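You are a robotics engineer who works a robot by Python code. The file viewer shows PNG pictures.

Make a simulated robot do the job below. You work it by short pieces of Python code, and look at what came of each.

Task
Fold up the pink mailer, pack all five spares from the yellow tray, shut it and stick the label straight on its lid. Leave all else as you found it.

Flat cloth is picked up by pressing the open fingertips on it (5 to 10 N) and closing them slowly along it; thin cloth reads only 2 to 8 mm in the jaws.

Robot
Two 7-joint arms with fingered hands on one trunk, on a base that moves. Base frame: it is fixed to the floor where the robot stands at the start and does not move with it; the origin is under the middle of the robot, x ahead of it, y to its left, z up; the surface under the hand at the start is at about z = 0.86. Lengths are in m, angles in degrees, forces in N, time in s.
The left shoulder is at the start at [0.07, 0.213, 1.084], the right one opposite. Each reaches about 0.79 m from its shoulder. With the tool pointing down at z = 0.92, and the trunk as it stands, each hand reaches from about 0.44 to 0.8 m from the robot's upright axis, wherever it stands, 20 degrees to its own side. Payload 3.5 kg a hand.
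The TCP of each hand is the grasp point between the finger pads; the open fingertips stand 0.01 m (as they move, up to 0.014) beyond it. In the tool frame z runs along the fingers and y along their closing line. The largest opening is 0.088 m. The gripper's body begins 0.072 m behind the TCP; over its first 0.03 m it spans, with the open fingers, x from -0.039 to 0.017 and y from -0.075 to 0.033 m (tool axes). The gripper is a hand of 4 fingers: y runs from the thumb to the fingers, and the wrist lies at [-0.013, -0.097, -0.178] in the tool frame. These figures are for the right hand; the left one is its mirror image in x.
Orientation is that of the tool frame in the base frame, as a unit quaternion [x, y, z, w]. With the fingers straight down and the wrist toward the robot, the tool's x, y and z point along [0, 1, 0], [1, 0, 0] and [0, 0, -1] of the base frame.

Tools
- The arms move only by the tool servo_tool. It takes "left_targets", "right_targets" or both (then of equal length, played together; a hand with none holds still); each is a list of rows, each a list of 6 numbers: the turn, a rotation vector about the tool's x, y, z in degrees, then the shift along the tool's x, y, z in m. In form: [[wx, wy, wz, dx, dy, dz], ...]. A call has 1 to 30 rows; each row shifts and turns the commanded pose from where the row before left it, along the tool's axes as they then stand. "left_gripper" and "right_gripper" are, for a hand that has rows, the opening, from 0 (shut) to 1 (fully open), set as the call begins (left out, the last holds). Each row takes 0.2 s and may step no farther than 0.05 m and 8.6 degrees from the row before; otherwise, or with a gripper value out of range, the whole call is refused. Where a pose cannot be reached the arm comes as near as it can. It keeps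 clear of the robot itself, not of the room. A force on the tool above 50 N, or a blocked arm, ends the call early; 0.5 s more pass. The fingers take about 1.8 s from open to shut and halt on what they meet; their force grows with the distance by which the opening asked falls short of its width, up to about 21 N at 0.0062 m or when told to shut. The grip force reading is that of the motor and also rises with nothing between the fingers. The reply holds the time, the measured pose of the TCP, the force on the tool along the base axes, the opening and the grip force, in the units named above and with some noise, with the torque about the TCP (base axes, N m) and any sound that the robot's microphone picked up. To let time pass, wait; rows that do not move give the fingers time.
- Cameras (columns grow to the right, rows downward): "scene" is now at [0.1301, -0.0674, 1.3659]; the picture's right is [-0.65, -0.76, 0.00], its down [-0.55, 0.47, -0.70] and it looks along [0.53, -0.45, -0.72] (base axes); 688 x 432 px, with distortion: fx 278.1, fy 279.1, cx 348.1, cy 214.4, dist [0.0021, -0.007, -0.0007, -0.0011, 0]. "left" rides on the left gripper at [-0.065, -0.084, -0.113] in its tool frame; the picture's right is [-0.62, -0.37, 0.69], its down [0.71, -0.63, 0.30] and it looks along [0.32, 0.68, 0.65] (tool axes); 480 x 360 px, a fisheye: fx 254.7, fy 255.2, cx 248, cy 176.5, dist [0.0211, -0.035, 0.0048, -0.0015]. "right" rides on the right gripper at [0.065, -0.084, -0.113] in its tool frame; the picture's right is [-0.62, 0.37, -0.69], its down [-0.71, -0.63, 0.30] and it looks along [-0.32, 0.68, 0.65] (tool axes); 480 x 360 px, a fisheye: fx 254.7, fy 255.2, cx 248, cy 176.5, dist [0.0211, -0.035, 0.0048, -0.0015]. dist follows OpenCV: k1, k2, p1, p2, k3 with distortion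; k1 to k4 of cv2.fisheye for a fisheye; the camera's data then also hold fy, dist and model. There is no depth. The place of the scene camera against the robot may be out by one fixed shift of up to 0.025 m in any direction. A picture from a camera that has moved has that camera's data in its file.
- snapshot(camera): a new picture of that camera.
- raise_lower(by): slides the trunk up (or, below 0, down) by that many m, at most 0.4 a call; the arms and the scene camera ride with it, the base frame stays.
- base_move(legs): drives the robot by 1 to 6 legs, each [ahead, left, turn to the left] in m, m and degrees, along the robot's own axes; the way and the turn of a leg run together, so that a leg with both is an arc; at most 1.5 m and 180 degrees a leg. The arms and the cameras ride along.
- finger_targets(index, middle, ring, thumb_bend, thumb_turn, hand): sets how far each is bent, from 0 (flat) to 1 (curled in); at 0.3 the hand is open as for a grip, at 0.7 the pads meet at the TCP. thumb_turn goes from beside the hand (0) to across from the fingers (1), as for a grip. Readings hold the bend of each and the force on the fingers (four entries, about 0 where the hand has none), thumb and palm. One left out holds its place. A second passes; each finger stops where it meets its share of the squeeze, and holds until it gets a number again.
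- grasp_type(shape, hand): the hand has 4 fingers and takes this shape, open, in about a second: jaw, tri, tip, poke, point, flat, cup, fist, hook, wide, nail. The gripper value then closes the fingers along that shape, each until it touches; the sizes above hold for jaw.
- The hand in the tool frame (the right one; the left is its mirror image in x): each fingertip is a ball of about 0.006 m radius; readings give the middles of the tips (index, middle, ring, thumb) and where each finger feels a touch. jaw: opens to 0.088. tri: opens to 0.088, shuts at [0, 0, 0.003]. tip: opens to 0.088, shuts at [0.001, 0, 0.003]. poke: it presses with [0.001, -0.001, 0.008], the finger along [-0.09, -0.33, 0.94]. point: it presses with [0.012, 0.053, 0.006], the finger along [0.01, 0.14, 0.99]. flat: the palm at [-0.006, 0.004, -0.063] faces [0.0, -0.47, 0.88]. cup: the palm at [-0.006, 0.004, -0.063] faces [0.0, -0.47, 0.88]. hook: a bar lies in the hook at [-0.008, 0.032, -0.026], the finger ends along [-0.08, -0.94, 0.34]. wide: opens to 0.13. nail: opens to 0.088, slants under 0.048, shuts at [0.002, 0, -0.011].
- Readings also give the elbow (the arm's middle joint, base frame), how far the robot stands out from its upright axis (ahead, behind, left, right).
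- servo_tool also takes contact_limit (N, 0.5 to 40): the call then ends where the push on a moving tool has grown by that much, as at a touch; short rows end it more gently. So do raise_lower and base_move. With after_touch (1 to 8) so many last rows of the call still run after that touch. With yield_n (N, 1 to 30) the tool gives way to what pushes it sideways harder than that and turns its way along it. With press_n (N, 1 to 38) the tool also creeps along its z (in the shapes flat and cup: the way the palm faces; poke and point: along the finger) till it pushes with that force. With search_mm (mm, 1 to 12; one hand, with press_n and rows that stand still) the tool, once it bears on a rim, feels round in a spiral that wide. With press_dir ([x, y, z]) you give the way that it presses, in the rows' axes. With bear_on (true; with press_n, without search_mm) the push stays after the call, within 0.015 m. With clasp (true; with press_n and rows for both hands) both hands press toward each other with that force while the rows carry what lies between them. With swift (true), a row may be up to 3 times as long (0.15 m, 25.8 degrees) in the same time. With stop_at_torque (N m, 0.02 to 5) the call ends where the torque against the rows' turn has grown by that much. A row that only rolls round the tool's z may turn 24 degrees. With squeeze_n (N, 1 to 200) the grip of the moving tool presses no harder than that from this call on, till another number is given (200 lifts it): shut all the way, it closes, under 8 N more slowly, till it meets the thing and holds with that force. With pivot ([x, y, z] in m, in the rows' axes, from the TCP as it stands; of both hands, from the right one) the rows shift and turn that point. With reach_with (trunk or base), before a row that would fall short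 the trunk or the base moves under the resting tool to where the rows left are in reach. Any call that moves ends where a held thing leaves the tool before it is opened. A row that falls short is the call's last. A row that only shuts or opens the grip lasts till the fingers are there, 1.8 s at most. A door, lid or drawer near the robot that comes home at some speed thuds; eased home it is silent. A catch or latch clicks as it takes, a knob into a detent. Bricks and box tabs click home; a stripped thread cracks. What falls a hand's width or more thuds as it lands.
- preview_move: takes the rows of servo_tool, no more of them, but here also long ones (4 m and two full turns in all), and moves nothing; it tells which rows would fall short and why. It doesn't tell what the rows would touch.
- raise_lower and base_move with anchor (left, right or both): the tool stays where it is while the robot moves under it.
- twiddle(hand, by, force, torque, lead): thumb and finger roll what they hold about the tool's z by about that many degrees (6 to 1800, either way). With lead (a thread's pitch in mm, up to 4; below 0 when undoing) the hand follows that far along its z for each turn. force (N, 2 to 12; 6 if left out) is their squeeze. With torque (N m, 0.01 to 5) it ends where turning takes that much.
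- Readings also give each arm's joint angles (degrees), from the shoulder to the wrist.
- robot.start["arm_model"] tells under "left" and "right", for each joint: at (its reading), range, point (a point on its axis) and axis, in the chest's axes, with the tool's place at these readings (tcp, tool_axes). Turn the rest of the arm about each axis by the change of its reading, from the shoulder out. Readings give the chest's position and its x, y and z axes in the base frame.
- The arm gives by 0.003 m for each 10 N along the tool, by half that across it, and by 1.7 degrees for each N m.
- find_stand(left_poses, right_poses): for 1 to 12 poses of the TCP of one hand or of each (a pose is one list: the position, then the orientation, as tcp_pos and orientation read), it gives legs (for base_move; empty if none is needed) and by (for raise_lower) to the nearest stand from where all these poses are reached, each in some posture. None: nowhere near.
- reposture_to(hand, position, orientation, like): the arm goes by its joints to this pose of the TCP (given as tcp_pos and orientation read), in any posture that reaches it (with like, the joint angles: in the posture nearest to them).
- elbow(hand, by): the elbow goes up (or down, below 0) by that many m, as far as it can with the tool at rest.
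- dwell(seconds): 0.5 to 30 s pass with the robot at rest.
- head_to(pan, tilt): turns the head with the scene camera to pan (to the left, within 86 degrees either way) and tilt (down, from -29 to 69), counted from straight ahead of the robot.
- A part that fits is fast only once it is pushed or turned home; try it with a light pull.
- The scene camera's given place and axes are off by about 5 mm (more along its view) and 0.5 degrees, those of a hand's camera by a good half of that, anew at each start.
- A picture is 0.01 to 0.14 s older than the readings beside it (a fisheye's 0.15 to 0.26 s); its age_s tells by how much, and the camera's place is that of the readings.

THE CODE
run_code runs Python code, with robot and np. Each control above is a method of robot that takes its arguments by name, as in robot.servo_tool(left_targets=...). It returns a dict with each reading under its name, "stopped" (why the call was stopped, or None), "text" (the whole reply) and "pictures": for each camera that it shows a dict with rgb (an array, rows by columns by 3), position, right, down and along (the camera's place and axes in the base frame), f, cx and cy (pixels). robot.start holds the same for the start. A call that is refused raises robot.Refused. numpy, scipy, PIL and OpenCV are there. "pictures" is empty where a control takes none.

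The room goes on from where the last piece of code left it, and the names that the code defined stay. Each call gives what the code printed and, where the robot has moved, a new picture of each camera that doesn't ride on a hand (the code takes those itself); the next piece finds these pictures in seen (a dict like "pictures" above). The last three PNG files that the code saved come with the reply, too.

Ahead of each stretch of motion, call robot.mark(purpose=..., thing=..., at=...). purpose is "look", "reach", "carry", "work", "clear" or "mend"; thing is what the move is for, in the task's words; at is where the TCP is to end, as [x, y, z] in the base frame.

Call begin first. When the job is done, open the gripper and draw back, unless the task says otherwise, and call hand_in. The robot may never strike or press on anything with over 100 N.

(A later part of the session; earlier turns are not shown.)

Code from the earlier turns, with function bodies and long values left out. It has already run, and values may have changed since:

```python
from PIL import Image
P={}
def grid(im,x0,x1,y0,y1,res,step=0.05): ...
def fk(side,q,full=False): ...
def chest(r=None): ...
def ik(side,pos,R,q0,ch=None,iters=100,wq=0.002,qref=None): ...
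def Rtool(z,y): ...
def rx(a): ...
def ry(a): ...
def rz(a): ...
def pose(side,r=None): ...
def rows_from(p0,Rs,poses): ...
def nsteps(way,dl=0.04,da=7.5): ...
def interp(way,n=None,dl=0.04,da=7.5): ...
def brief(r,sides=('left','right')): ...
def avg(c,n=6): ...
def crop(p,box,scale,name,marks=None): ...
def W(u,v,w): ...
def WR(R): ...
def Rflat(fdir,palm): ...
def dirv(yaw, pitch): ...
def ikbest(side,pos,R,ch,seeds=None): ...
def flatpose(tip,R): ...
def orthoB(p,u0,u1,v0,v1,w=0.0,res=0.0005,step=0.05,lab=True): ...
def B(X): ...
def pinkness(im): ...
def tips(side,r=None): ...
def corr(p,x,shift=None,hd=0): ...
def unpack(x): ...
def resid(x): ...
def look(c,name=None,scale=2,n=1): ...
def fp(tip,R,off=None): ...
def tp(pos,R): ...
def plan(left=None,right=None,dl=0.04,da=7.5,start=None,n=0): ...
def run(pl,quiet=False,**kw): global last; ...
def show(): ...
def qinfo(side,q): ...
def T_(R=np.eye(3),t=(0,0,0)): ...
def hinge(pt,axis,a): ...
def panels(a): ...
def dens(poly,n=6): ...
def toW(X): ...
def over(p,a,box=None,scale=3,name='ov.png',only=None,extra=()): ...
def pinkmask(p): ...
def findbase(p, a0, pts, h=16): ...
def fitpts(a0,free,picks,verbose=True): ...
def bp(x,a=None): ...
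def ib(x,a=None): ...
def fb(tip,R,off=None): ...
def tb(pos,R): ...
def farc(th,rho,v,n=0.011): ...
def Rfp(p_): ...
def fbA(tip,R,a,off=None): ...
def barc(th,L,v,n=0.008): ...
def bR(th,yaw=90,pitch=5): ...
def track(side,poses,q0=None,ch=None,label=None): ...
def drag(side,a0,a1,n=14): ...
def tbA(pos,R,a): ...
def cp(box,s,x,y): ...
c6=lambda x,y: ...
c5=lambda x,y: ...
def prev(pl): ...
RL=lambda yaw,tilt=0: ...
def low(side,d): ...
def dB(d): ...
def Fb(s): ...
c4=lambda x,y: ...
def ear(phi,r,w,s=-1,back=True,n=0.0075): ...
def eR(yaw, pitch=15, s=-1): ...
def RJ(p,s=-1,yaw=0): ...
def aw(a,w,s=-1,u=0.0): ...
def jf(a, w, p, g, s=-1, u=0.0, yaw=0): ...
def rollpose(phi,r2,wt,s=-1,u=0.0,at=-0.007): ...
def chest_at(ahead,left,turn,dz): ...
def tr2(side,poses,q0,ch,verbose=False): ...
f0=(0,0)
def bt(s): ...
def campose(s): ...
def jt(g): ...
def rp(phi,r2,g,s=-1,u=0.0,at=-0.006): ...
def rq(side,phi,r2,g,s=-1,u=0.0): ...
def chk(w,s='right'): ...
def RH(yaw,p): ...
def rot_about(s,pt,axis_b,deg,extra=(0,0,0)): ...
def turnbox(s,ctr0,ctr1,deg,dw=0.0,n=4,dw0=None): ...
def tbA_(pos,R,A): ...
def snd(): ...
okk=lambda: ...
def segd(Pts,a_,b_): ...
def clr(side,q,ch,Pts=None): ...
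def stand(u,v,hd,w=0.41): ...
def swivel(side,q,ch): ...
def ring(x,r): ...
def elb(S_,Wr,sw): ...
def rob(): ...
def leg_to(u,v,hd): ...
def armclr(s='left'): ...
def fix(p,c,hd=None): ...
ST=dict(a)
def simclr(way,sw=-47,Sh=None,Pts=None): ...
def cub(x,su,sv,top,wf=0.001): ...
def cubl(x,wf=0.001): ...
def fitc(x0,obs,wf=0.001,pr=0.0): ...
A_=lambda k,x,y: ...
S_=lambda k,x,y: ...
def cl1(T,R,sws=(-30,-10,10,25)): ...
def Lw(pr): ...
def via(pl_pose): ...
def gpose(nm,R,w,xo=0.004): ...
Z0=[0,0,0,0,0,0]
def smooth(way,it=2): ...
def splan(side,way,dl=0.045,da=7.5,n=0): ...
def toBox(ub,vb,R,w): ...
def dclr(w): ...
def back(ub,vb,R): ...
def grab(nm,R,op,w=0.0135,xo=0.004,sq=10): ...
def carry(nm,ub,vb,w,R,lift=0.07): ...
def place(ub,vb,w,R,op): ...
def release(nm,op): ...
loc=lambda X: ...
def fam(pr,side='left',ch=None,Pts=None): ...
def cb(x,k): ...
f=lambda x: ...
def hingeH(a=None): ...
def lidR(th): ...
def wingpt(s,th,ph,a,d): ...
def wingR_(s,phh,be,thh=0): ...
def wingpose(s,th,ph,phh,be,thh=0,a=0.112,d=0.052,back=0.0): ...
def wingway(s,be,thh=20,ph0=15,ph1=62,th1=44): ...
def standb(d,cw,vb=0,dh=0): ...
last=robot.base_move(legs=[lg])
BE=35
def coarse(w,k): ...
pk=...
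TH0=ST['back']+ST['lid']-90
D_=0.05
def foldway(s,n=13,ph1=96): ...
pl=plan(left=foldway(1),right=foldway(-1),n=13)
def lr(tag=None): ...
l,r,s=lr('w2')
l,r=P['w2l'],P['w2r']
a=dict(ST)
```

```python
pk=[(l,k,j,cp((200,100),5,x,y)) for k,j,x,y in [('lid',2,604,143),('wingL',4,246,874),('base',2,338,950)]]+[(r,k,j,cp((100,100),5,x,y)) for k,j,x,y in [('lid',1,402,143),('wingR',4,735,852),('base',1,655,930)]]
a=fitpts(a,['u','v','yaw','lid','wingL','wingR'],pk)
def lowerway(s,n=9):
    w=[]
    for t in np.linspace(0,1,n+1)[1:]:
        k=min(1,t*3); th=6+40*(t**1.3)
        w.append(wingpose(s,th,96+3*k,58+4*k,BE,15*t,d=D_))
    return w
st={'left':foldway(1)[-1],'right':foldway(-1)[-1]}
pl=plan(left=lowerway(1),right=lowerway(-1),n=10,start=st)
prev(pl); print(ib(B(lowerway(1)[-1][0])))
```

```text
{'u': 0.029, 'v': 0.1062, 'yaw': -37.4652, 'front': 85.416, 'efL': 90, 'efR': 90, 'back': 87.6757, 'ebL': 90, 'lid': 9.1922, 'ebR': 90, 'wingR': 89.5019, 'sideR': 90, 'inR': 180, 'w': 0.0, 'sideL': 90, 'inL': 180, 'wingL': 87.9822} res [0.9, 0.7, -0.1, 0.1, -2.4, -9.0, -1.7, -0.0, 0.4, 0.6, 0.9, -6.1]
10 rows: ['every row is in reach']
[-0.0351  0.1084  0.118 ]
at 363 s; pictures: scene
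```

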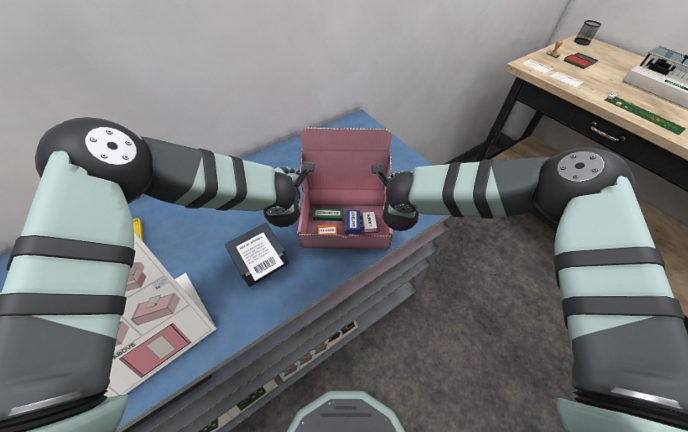

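```python
def inlid(X,th): 
    q=(np.atleast_2d(X)-hingeH())@lidR(th); return np.c_[q[:,2],q[:,1],-q[:,0]]   # a, v, depth
p_,R_=lowerway(1)[-1]
pts=np.array([[-0.072,-0.092,-0.12],[-0.06,-0.075,-0.10],[-0.02,0.03,-0.06],[-0.02,-0.045,-0.06],[0.039,-0.075,-0.09],[0.039,0.03,-0.07],[0.013,-0.097,-0.178]])
X=ib(B(p_+pts@R_.T)); print(X.round(3)); Y=inlid(X,46); print(Y.round(3))
if Y[:2,2].min()>0.035:
    robot.mark(purpose='work',thing='lid of the mailer, wings inside',at=p_.tolist())
    run(pl,squeeze_n=5,contact_limit=15) if False else run(pl,squeeze_n=5)
    print(bt('left'),bt('right'),last['left_wrist_torque'],last['right_wrist_torque'])
    l,r,s=lr('w3')
    a=dict(ST); a.update(wingL=95,wingR=95,lid=48.3)
    over(s,a,box=(220,100,480,300),scale=5,name='ov.png',only=['front','lid','tuck','wingL','wingR'])
```

```text
[[-0.159  0.054  0.217]
 [-0.137  0.064  0.201]
 [-0.067  0.153  0.162]
 [-0.101  0.086  0.153]
 [-0.156  0.087  0.106]
 [-0.092  0.172  0.111]
 [-0.233  0.095  0.159]]
[[0.271 0.054 0.066]
 [0.245 0.064 0.063]
 [0.167 0.153 0.042]
 [0.185 0.086 0.073]
 [0.192 0.087 0.145]
 [0.15  0.172 0.096]
 [0.285 0.095 0.16 ]]
t 365.9 stopped: None
  left tcpB [0.0659 0.2178 0.1224] F_B [1.4 3.7 1.6] w 0.0025 ff [7.1, 1.8, 0.0, 0.1, 5.2, 0.1] q [88  8 46 92 72 79 98]
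     tips [[0.0742, 0.2159, 0.127], [0.0691, 0.2197, 0.1137], [0.0685, 0.2301, 0.1024], [0.0584, 0.2124, 0.1209]]
  right tcpB [-0.0688  0.0415  0.1182] F_B [-4.  -0.9  3.5] w 0.0001 ff [8.1, 0.0, 0.0, 0.0, 5.3, 0.0] q [78 14 65 89 77 89 86]
     tips [[-0.0633, 0.0373, 0.1219], [-0.0705, 0.0401, 0.1086], [-0.0776, 0.0398, 0.0969], [-0.0646, 0.0517, 0.1133]]
  ! left joints allow a turn about the tool's z of: [150.0, -220.0]
  ! right joints allow a turn about the tool's z of: [230.0, -150.0]
  ! stops so far: 1, the hardest at 52 N
[[-0.0305, 0.116, 0.127], [-0.0369, 0.1159, 0.1137], [-0.0437, 0.1238, 0.1024], [-0.0408, 0.1036, 0.1209]] [[-0.0294, -0.1094, 0.1219], [-0.0367, -0.1116, 0.1086], [-0.0421, -0.1162, 0.0969], [-0.0392, -0.0988, 0.1133]] [-0.06, -0.07, 0.13] [-0.03, -0.05, -0.09]
at 366 s; pictures: scene, lr.png, ov.png
```

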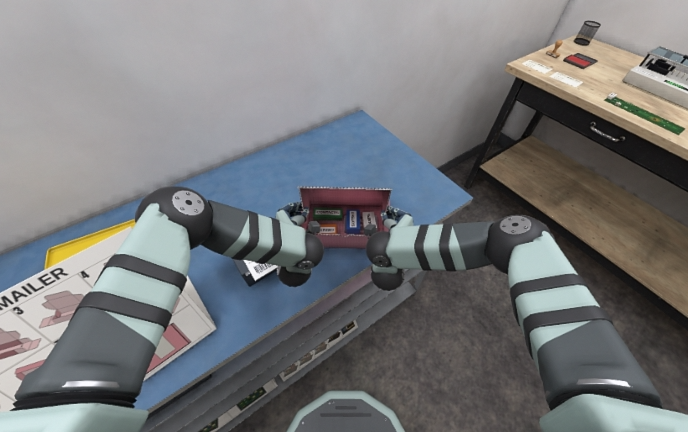

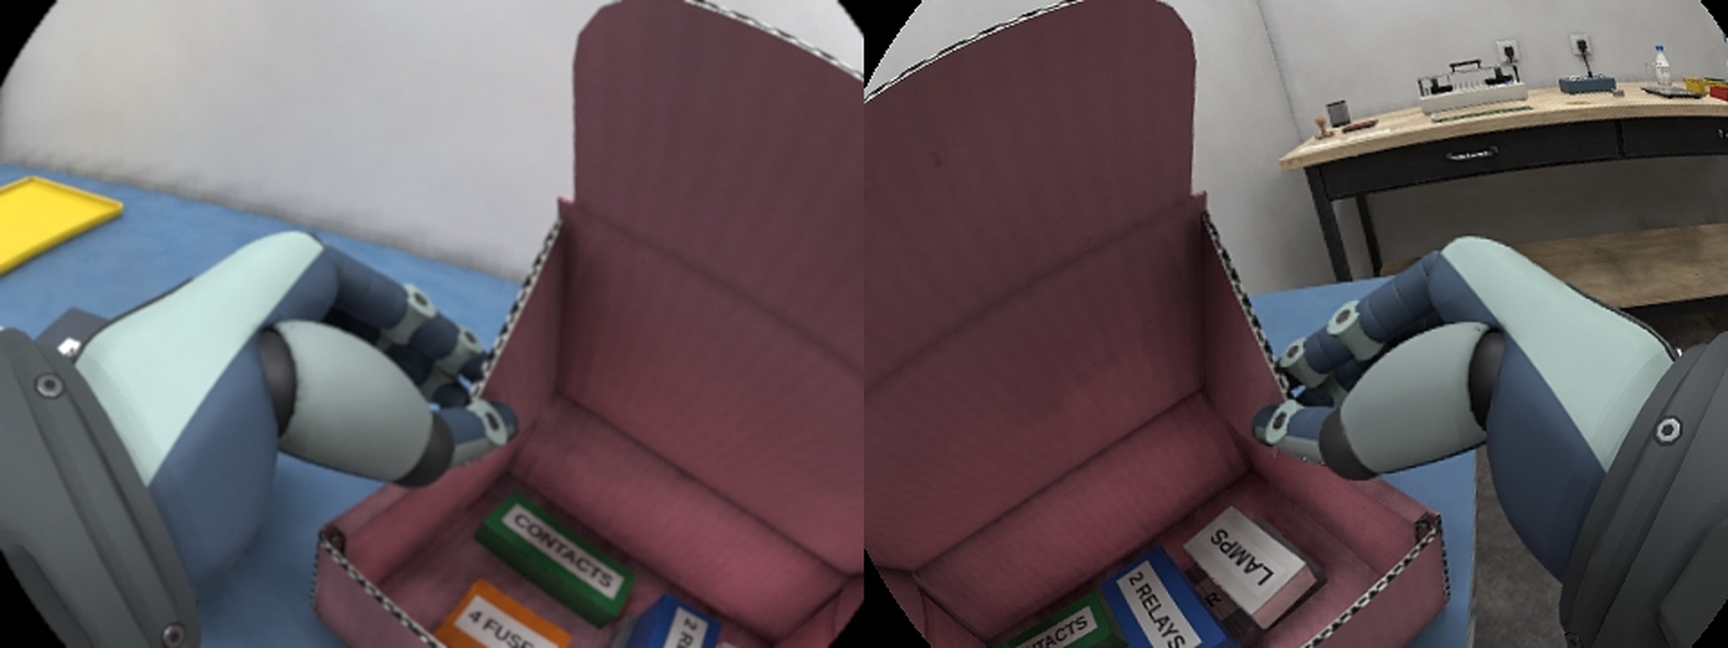

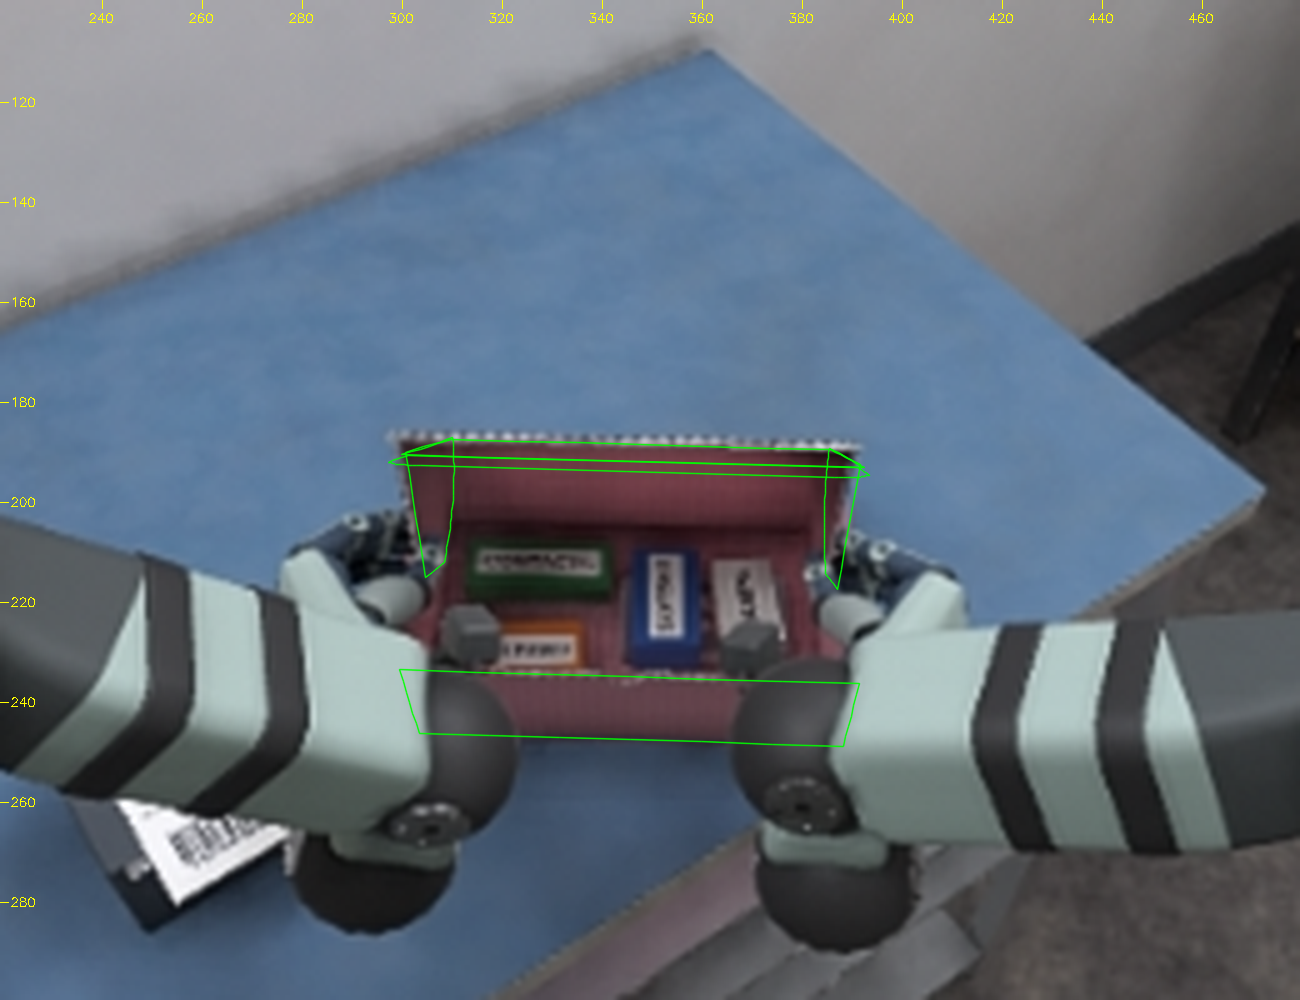

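```python
l,r,s=P['w3l'],P['w3r'],P['w3s']
crop(l,(160,80,380,360),4,'cl.png'); crop(r,(120,80,340,360),4,'cr.png')
Image.fromarray(np.hstack([np.array(Image.open('cl.png')),np.array(Image.open('cr.png'))])).save('lr.png')
armclr()
```

```text
rob [ -0.483   0.479 -36.303] chest w 0.412 elbow [-0.053  0.449  0.385] swivel -39 clear [0.166 0.174 0.202 0.255]
at 366 s; pictures: cl.png, cr.png, lr.png
```

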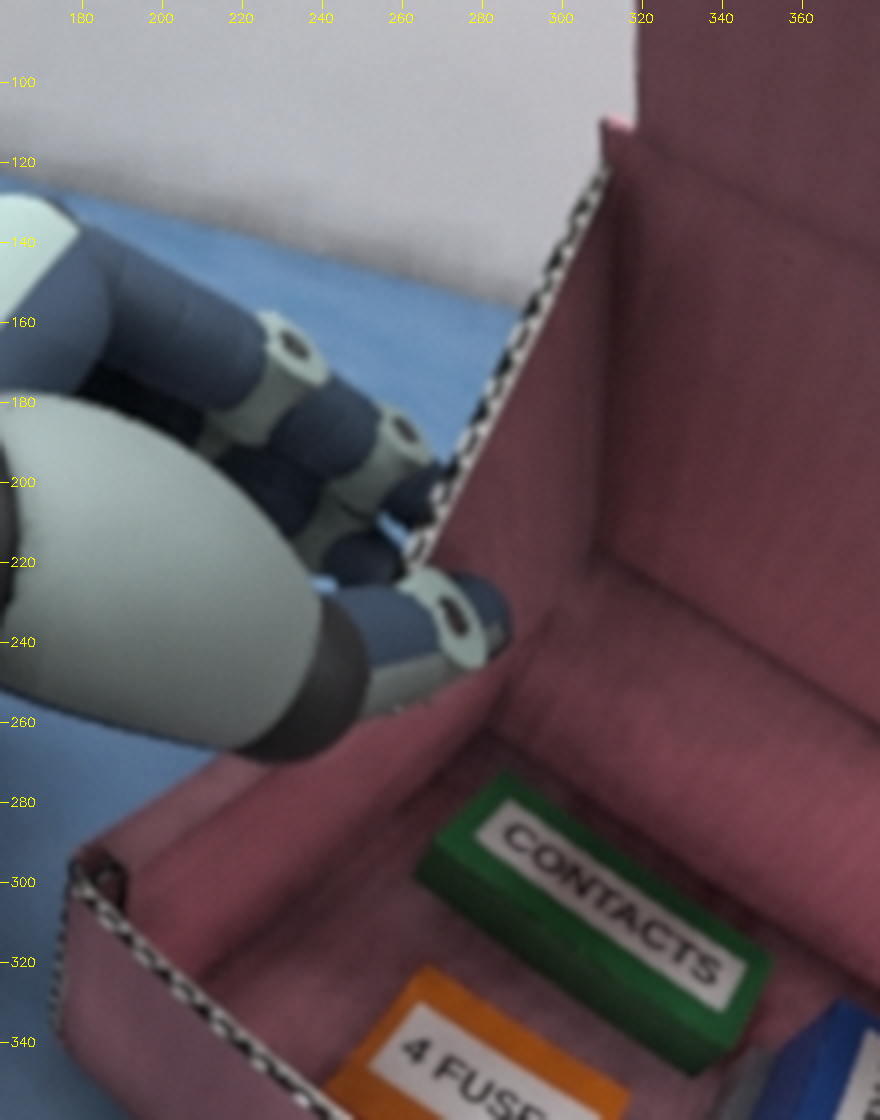

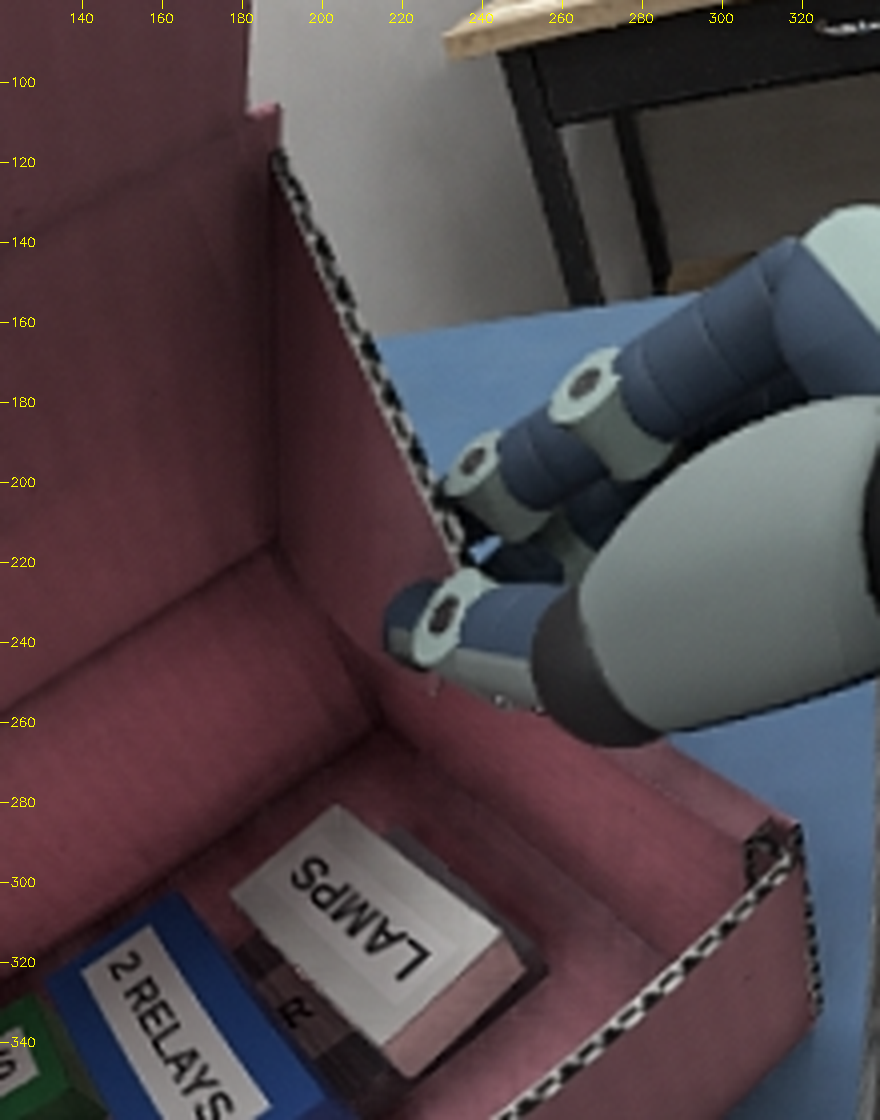

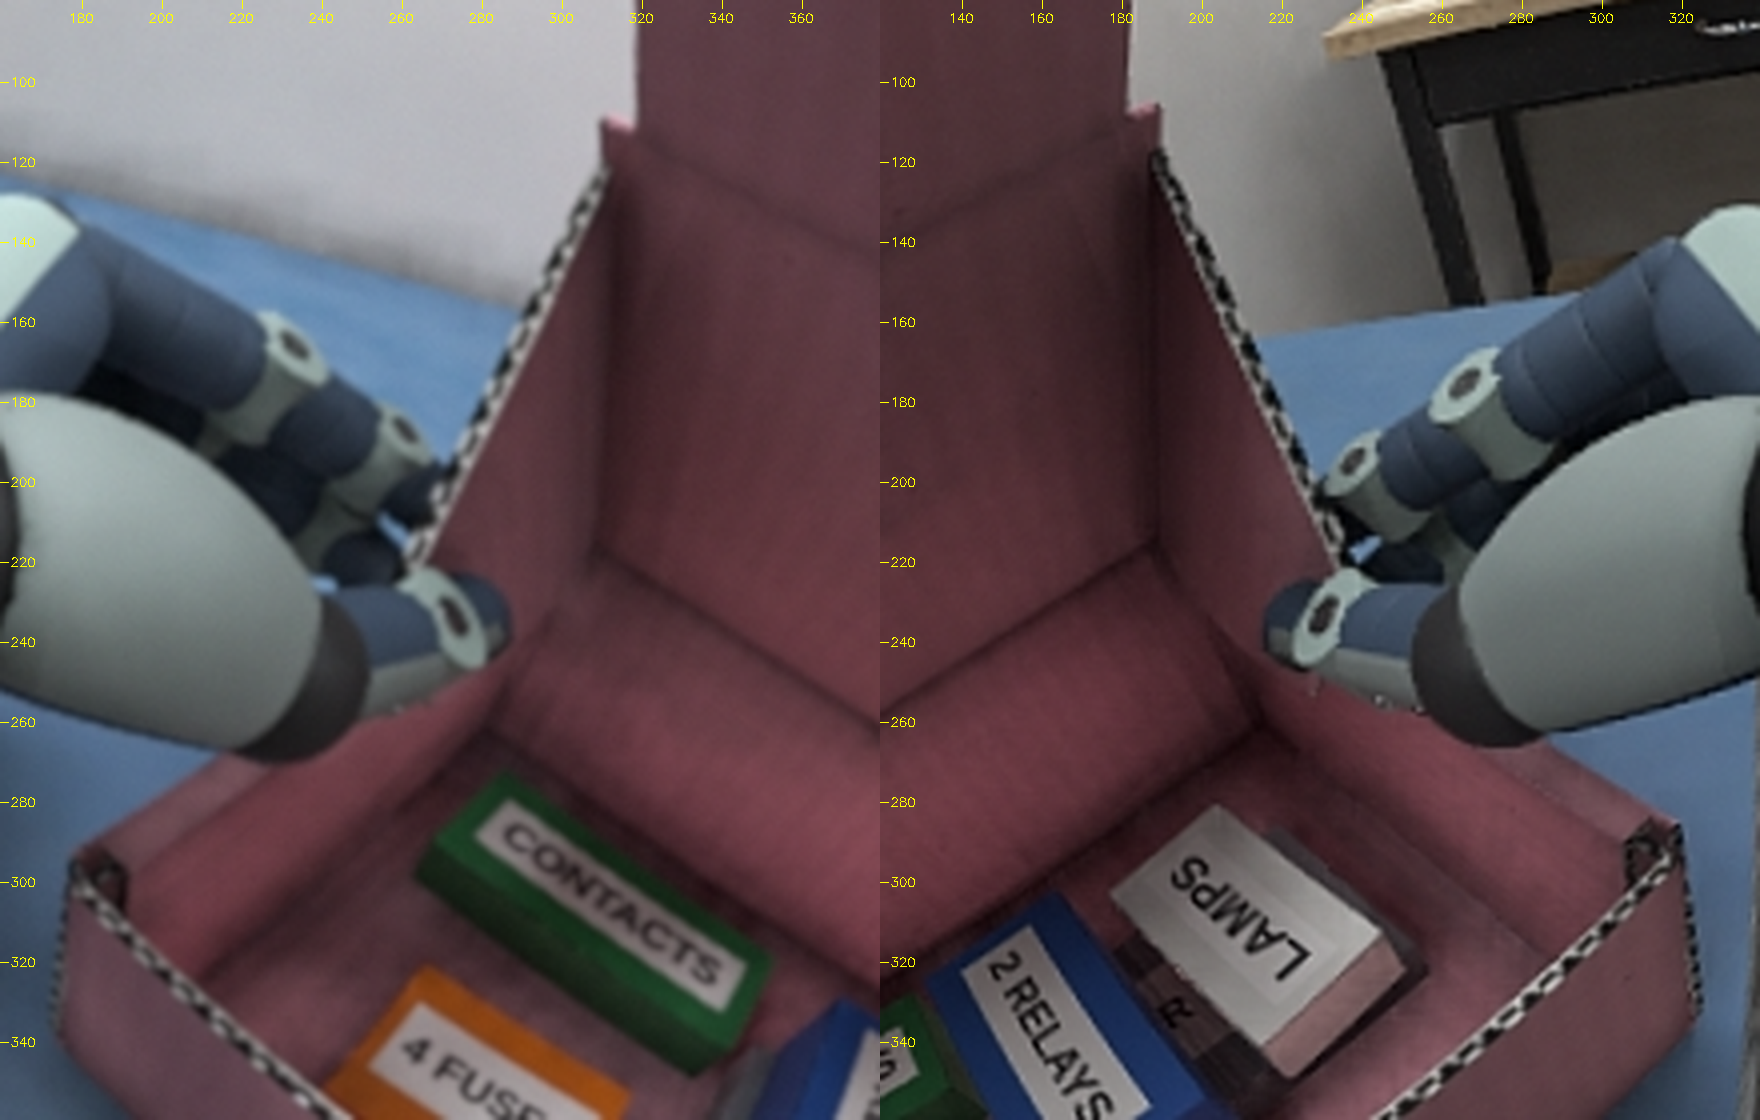

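```python
pk=[(l,k,j,cp((160,80),4,x,y)) for k,j,x,y in [('lid',2,603,120),('wingL',0,598,548),('front',2,78,880),('front',3,60,1030)]]+[(r,k,j,cp((120,80),4,x,y)) for k,j,x,y in [('lid',1,279,104),('wingR',0,274,543),('front',1,797,858),('front',0,815,1020)]]
a=dict(ST); a.update(wingL=94,wingR=94,lid=45)
a=fitpts(a,['u','v','yaw','lid','front'],pk)
print(a['back']+a['lid']-90)
a2=fitpts(a,['u','v','yaw','lid','front','back'],pk); print(a2['back']+a2['lid']-90)
old=dict(ST); ST.update(a); print(bt('left'),bt('right')); ST.update(old)
over(l,a,box=(160,80,380,360),scale=4,name='cl.png',only=['front','back','lid','wingL','inL']); over(r,a,box=(120,80,340,360),scale=4,name='cr.png',only=['front','back','lid','wingR','inR'])
Image.fromarray(np.hstack([np.array(Image.open('cl.png')),np.array(Image.open('cr.png'))])).save('lr.png')
import os; os.remove('cl.png'); os.remove('cr.png')
```

```text
{'u': 0.0245, 'v': 0.1097, 'yaw': -38.2478, 'front': 86.8404, 'efL': 90, 'efR': 90, 'back': 87.6757, 'ebL': 90, 'lid': 45.1556, 'ebR': 90, 'wingR': 94, 'sideR': 90, 'inR': 180, 'w': 0.0, 'sideL': 90, 'inL': 180, 'wingL': 94} res [-0.9, -0.7, 1.9, -3.8, -1.3, -0.5, 0.9, 4.1, 1.2, -0.8, -0.0, -5.5, -0.1, -0.9, -1.9, 3.1]
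42.8313
{'u': 0.0241, 'v': 0.1101, 'yaw': -38.268, 'front': 87.2582, 'efL': 90, 'efR': 90, 'back': 86.8676, 'ebL': 90, 'lid': 45.9915, 'ebR': 90, 'wingR': 94, 'sideR': 90, 'inR': 180, 'w': 0.0, 'sideL': 90, 'inL': 180, 'wingL': 94} res [-0.5, -0.5, 2.2, -3.9, -1.2, -0.6, 0.5, 4.4, 1.0, -0.6, -0.1, -5.7, -0.0, -0.8, -1.4, 3.5]
42.85910000000001
[[-0.0268, 0.1142, 0.127], [-0.0331, 0.114, 0.1137], [-0.04, 0.1218, 0.1024], [-0.037, 0.1016, 0.1209]] [[-0.0242, -0.1112, 0.1219], [-0.0315, -0.1135, 0.1086], [-0.0369, -0.1181, 0.0969], [-0.034, -0.1007, 0.1133]]
at 366 s; pictures: lr.png
```

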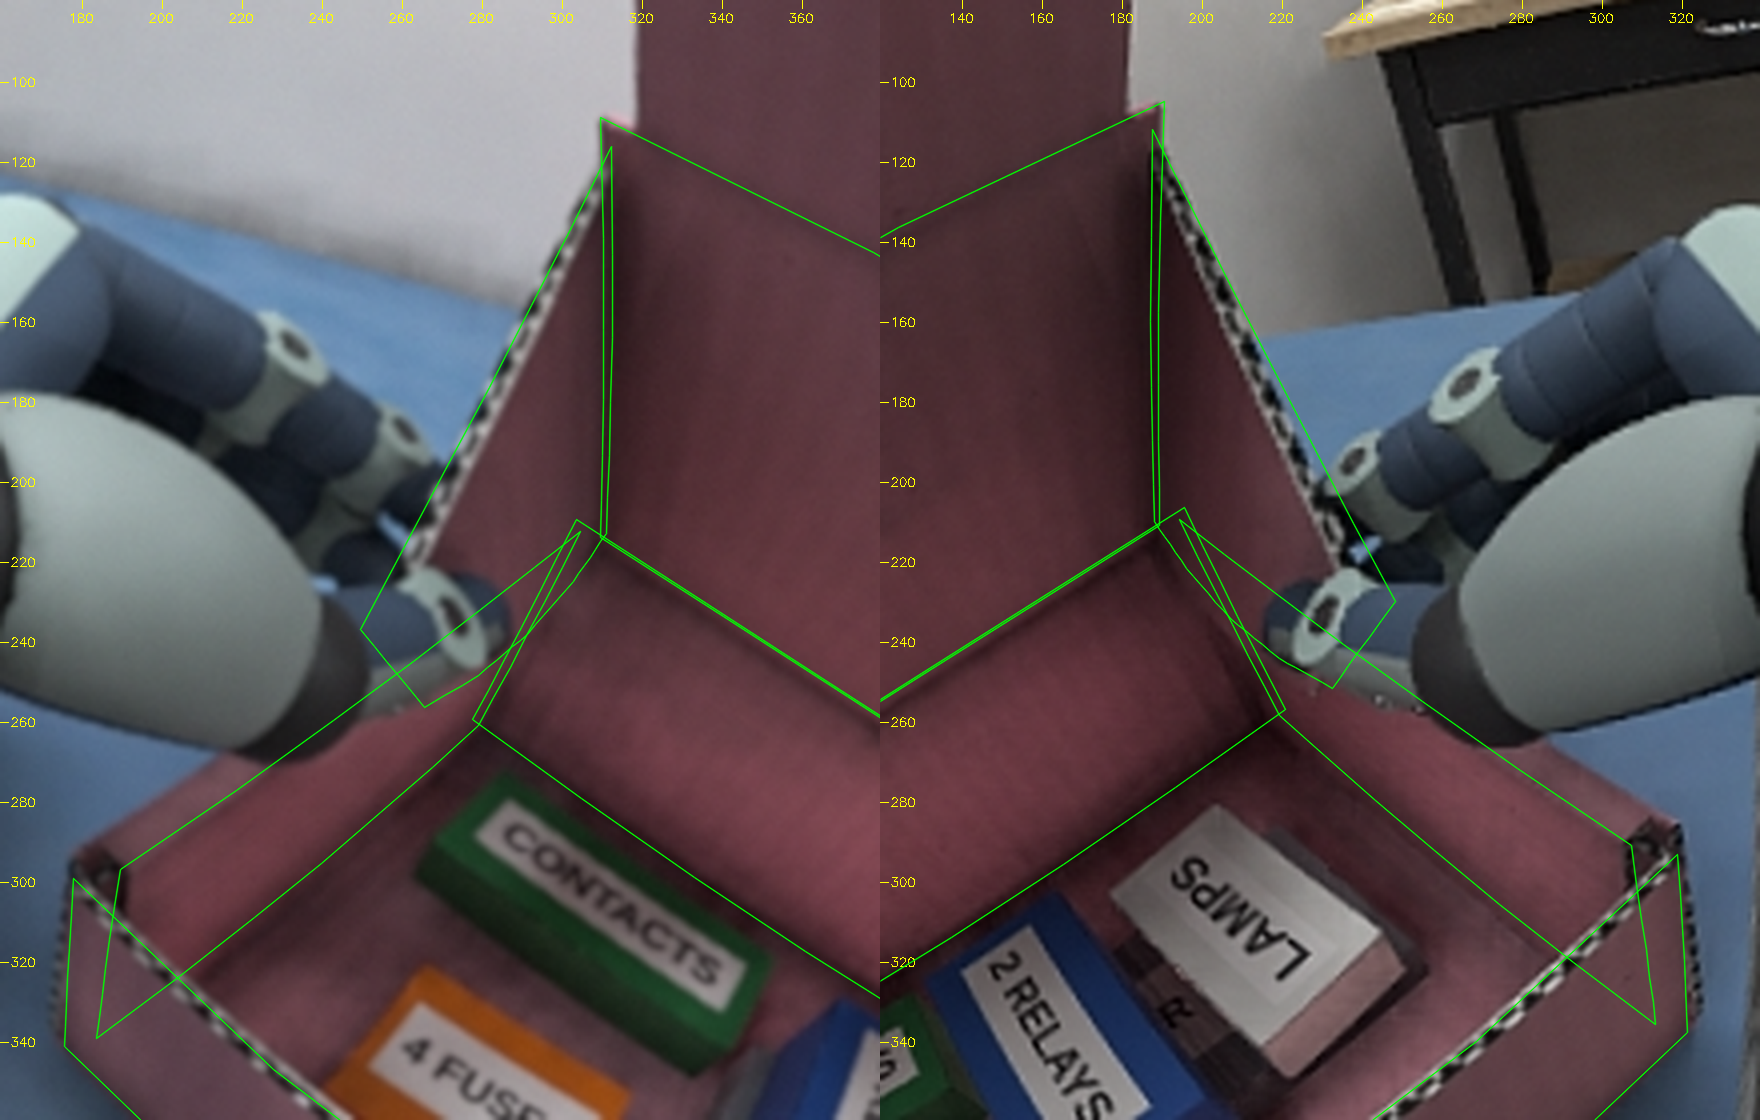

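```python
def wp(s,th): return wingpose(s,th,99,62,BE,15,d=D_)
pl=plan(left=[wp(1,50)],right=[wp(-1,49)],n=2,start={'left':wp(1,46),'right':wp(-1,46)})
if prev(pl):
    run(pl,quiet=True); print(bt('left'),bt('right'),last['left_finger forces'],last['right_finger forces'],last['stopped'])
    robot.mark(purpose='clear',thing='lid wings of the mailer',at=pose('left')[0].tolist())
    run(dict(left_targets=[Z0],right_targets=[Z0]),left_gripper=0.03/0.13,right_gripper=0.03/0.088)
    ST.update(a)
    print(bt('left'),bt('right'))
    l,r,s=lr('w4')
    a=dict(ST); a.update(wingL=89,wingR=89,lid=48.3)
    over(s,a,box=(220,100,480,300),scale=5,name='ov.png',only=['front','lid','tuck','wingL','wingR'])
```

```text
2 rows: ['every row is in reach']
[[-0.0293, 0.1167, 0.118], [-0.0367, 0.1168, 0.105], [-0.0436, 0.1246, 0.0937], [-0.0399, 0.103, 0.1124]] [[-0.0307, -0.1106, 0.116], [-0.0381, -0.1128, 0.1027], [-0.0435, -0.1175, 0.091], [-0.0401, -0.0992, 0.1107]] [7.6, 0.4, 0.0, 0.1, 4.8, 0.0] [7.7, 0.0, 0.0, 0.0, 5.2, 0.0] None
t 368.7 stopped: None
  left tcpB [0.0647 0.2157 0.1136] F_B [ 0.6 -1.1  0.1] w 0.0283 ff [0.1, 0.0, 0.0, 0.0, 0.0, 0.1] q [87  7 46 91 71 80 98]
     tips [[0.0847, 0.2201, 0.1191], [0.0845, 0.225, 0.1067], [0.0819, 0.2332, 0.094], [0.0468, 0.204, 0.1096]]
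  right tcpB [-0.0696  0.0417  0.1099] F_B [0.5 0.1 0.3] w 0.0302 ff [0.1, 0.0, 0.0, 0.1, 0.0, 0.0] q [77 14 64 89 73 90 84]
     tips [[-0.0689, 0.0203, 0.1155], [-0.0746, 0.0205, 0.1021], [-0.0829, 0.0202, 0.0916], [-0.0619, 0.0624, 0.1057]]
  ! left joints allow a turn about the tool's z of: [150.0, -230.0]
  ! right joints allow a turn about the tool's z of: [230.0, -150.0]
  ! stops so far: 1, the hardest at 52 N
[[-0.0211, 0.1239, 0.1191], [-0.0242, 0.1277, 0.1067], [-0.0313, 0.1325, 0.094], [-0.0409, 0.0879, 0.1096]] [[-0.018, -0.128, 0.1155], [-0.0226, -0.1314, 0.1021], [-0.0289, -0.1368, 0.0916], [-0.0386, -0.0906, 0.1057]]
at 369 s; pictures: scene, lr.png, ov.png
```

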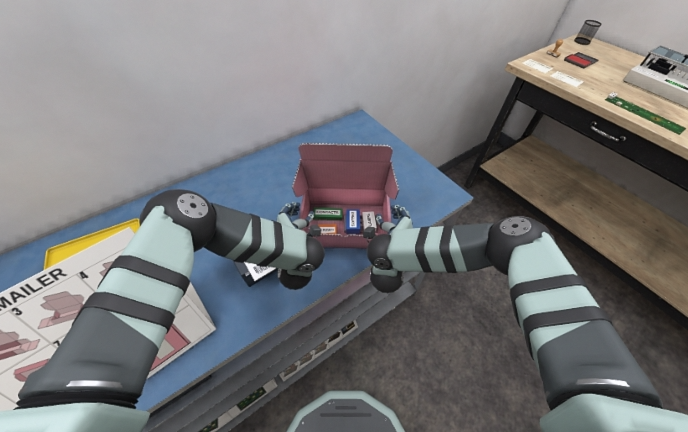

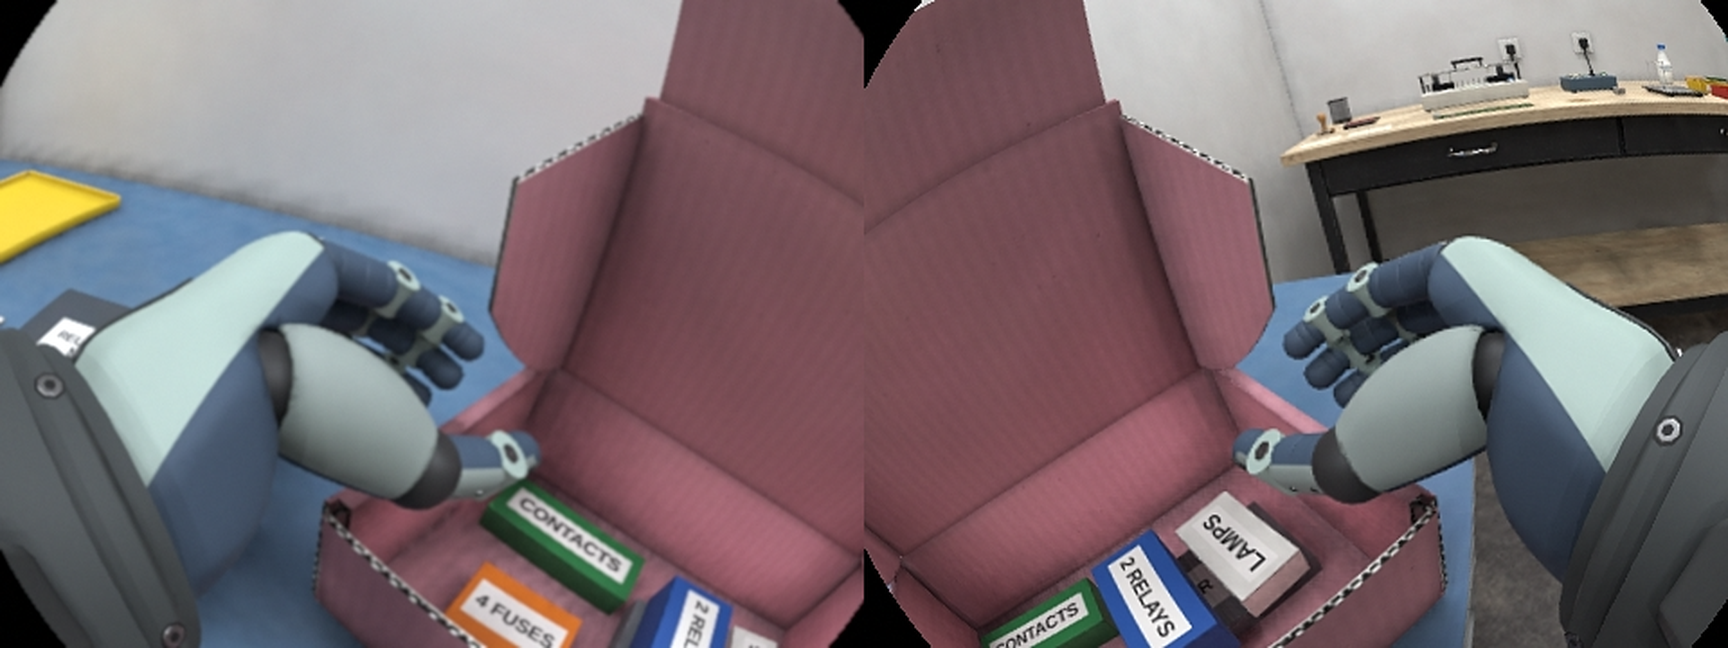

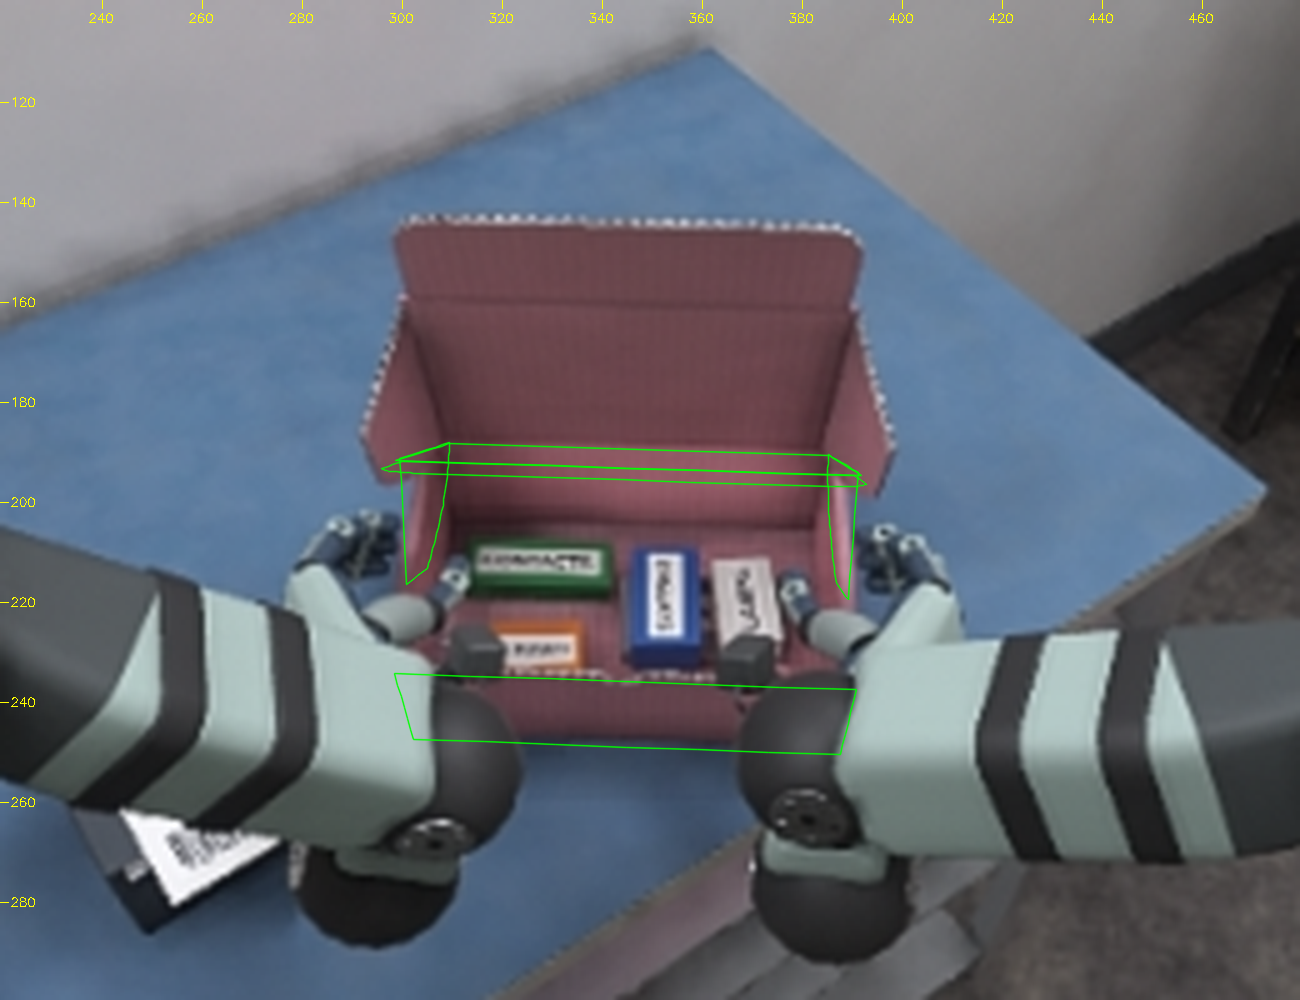

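```python
l,r,s=lr('w5')
crop(l,(240,30,400,260),5,'cl.png'); crop(r,(110,30,270,260),5,'cr.png')
Image.fromarray(np.hstack([np.array(Image.open('cl.png')),np.array(Image.open('cr.png'))])).save('lr.png'); os.remove('cl.png'); os.remove('cr.png')
```

```text
at 369 s; pictures: lr.png
```

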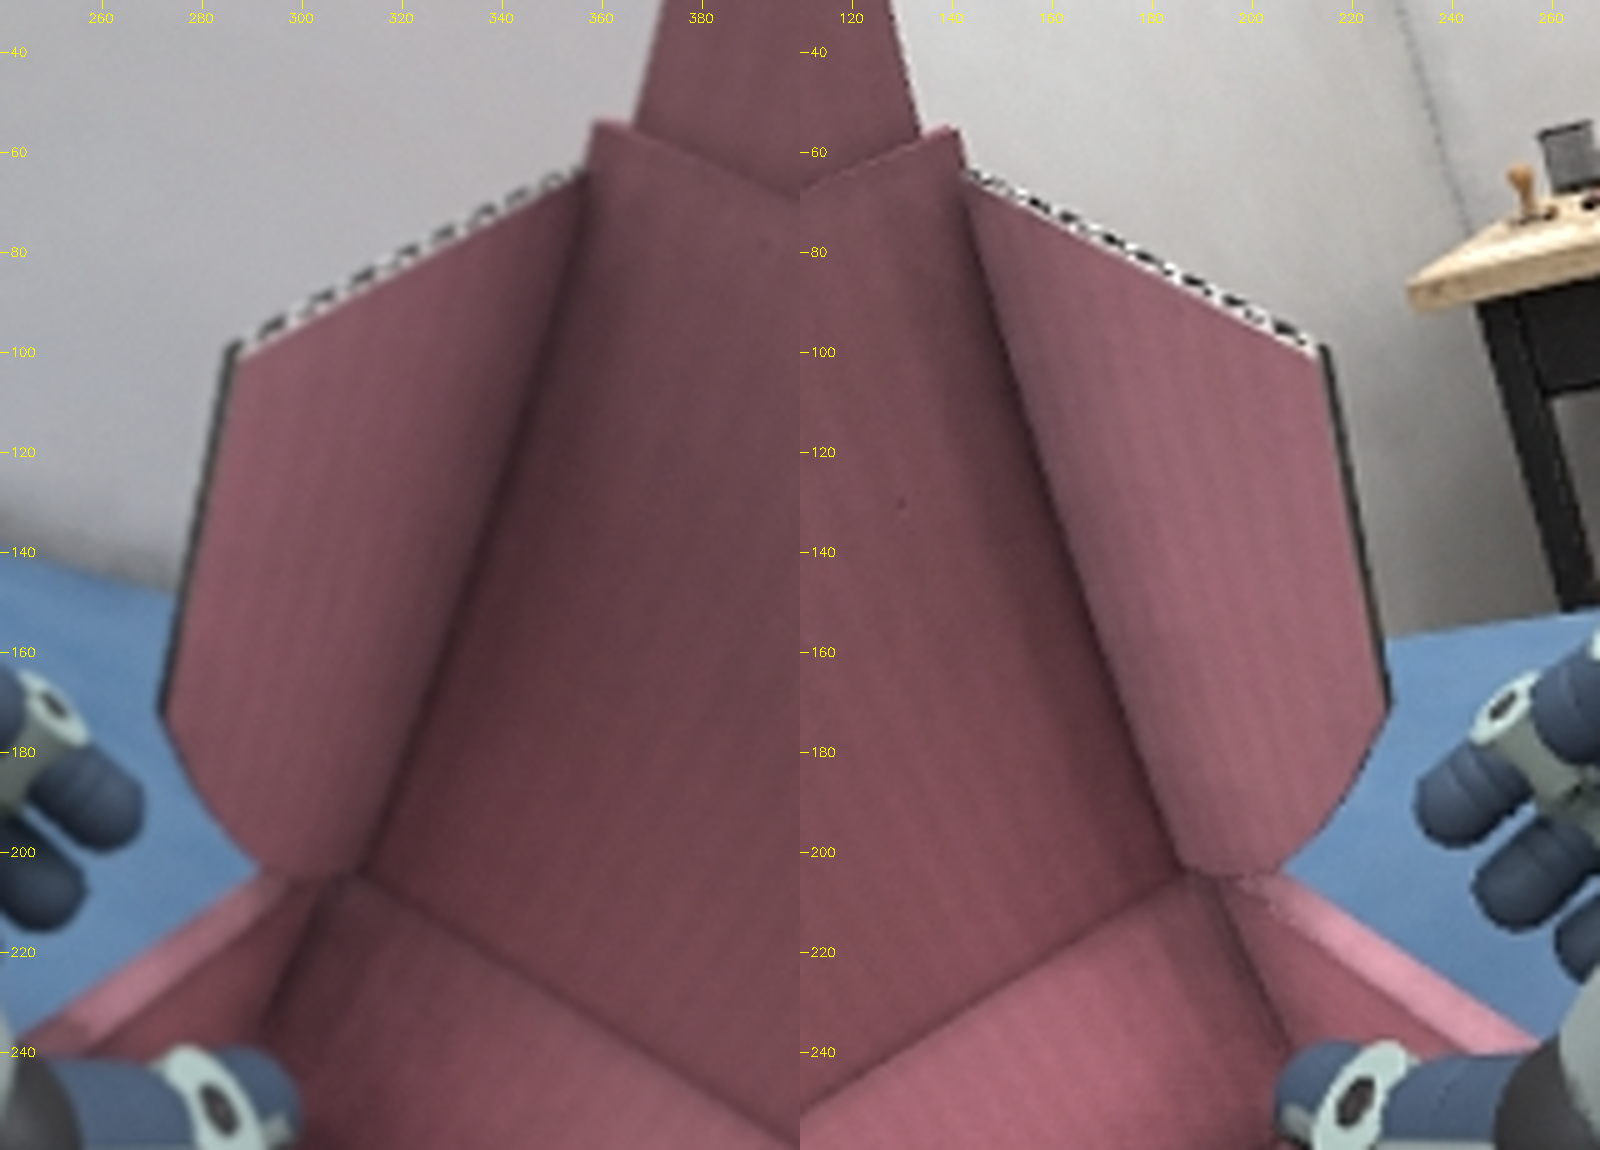

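```python
pk=[(l,k,j,cp((240,30),5,x,y)) for k,j,x,y in [('lid',2,597,122),('wingL',5,234,352),('wingL',4,163,714)]]+[(r,k,j,cp((110,30),5,x,y)) for k,j,x,y in [('lid',1,155,126),('wingR',5,523,352),('wingR',4,588,708)]]
pk+=[(l,'front',2,cp(f0,1.8,329,514)),(r,'front',1,cp(f0,1.8,1431-864,506))]
a=dict(ST); a.update(wingL=65,wingR=65,lid=20)
a=fitpts(a,['u','v','yaw','lid','wingL','wingR'],pk); print('theta',a['back']+a['lid']-90)
bx=(220,100)
b=fitpts(a,['u','v','yaw','lid','wingL','wingR'],[(s,k,j,cp(bx,5,x,y)) for k,j,x,y in [('lid',2,402,297),('lid',1,860,308),('wingL',5,363,436),('wingR',5,893,447),('sideR',0,846,745),('sideL',0,408,736)]]); print('theta',b['back']+b['lid']-90)
ST.update(a)
pn=panels(a); print(ib(pn['wingL']).round(4)); print(ib(pn['inL']).round(4))
over(l,a,box=(240,130,400,260),scale=6,name='cl.png',only=['back','lid','wingL','inL','sideL']); over(r,a,box=(110,130,270,260),scale=6,name='cr.png',only=['back','lid','wingR','inR','sideR'])
Image.fromarray(np.hstack([np.array(Image.open('cl.png')),np.array(Image.open('cr.png'))])).save('lr.png'); os.remove('cl.png'); os.remove('cr.png')
```

```text
{'u': 0.0267, 'v': 0.1074, 'yaw': -38.2392, 'front': 86.8404, 'efL': 90, 'efR': 90, 'back': 87.6757, 'ebL': 90, 'lid': 18.864, 'ebR': 90, 'wingR': 72.4296, 'sideR': 90, 'inR': 180, 'w': 0.0, 'sideL': 90, 'inL': 180, 'wingL': 72.4241} res [2.6, -1.7, -0.6, 0.1, -0.2, 1.1, -0.8, -2.4, -0.0, -0.8, -0.1, 0.5, 0.7, 0.1, -0.4, 0.3]
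theta 16.53970000000001
{'u': 0.0291, 'v': 0.1074, 'yaw': -37.3808, 'front': 86.8404, 'efL': 90, 'efR': 90, 'back': 87.6757, 'ebL': 90, 'lid': 18.4311, 'ebR': 90, 'wingR': 72.9374, 'sideR': 90, 'inR': 180, 'w': 0.0, 'sideL': 90, 'inL': 180, 'wingL': 72.4454} res [-0.1, -0.1, 0.1, -0.6, -0.1, 0.3, 0.1, 0.3, -0.8, 0.1, 0.7, -0.1]
theta 16.106800000000007
[[ 0.0819  0.1135  0.0771]
 [ 0.0657  0.1185  0.0764]
 [ 0.0435  0.1246  0.0844]
 [ 0.0217  0.1297  0.1009]
 [ 0.0022  0.1338  0.1212]
 [-0.0143  0.1338  0.1768]
 [ 0.0398  0.1135  0.2189]]
[[-0.077   0.1188  0.0758]
 [-0.0735  0.1188  0.0033]
 [ 0.0735  0.1188  0.0033]
 [ 0.077   0.1188  0.0758]]
at 369 s; pictures: lr.png
```

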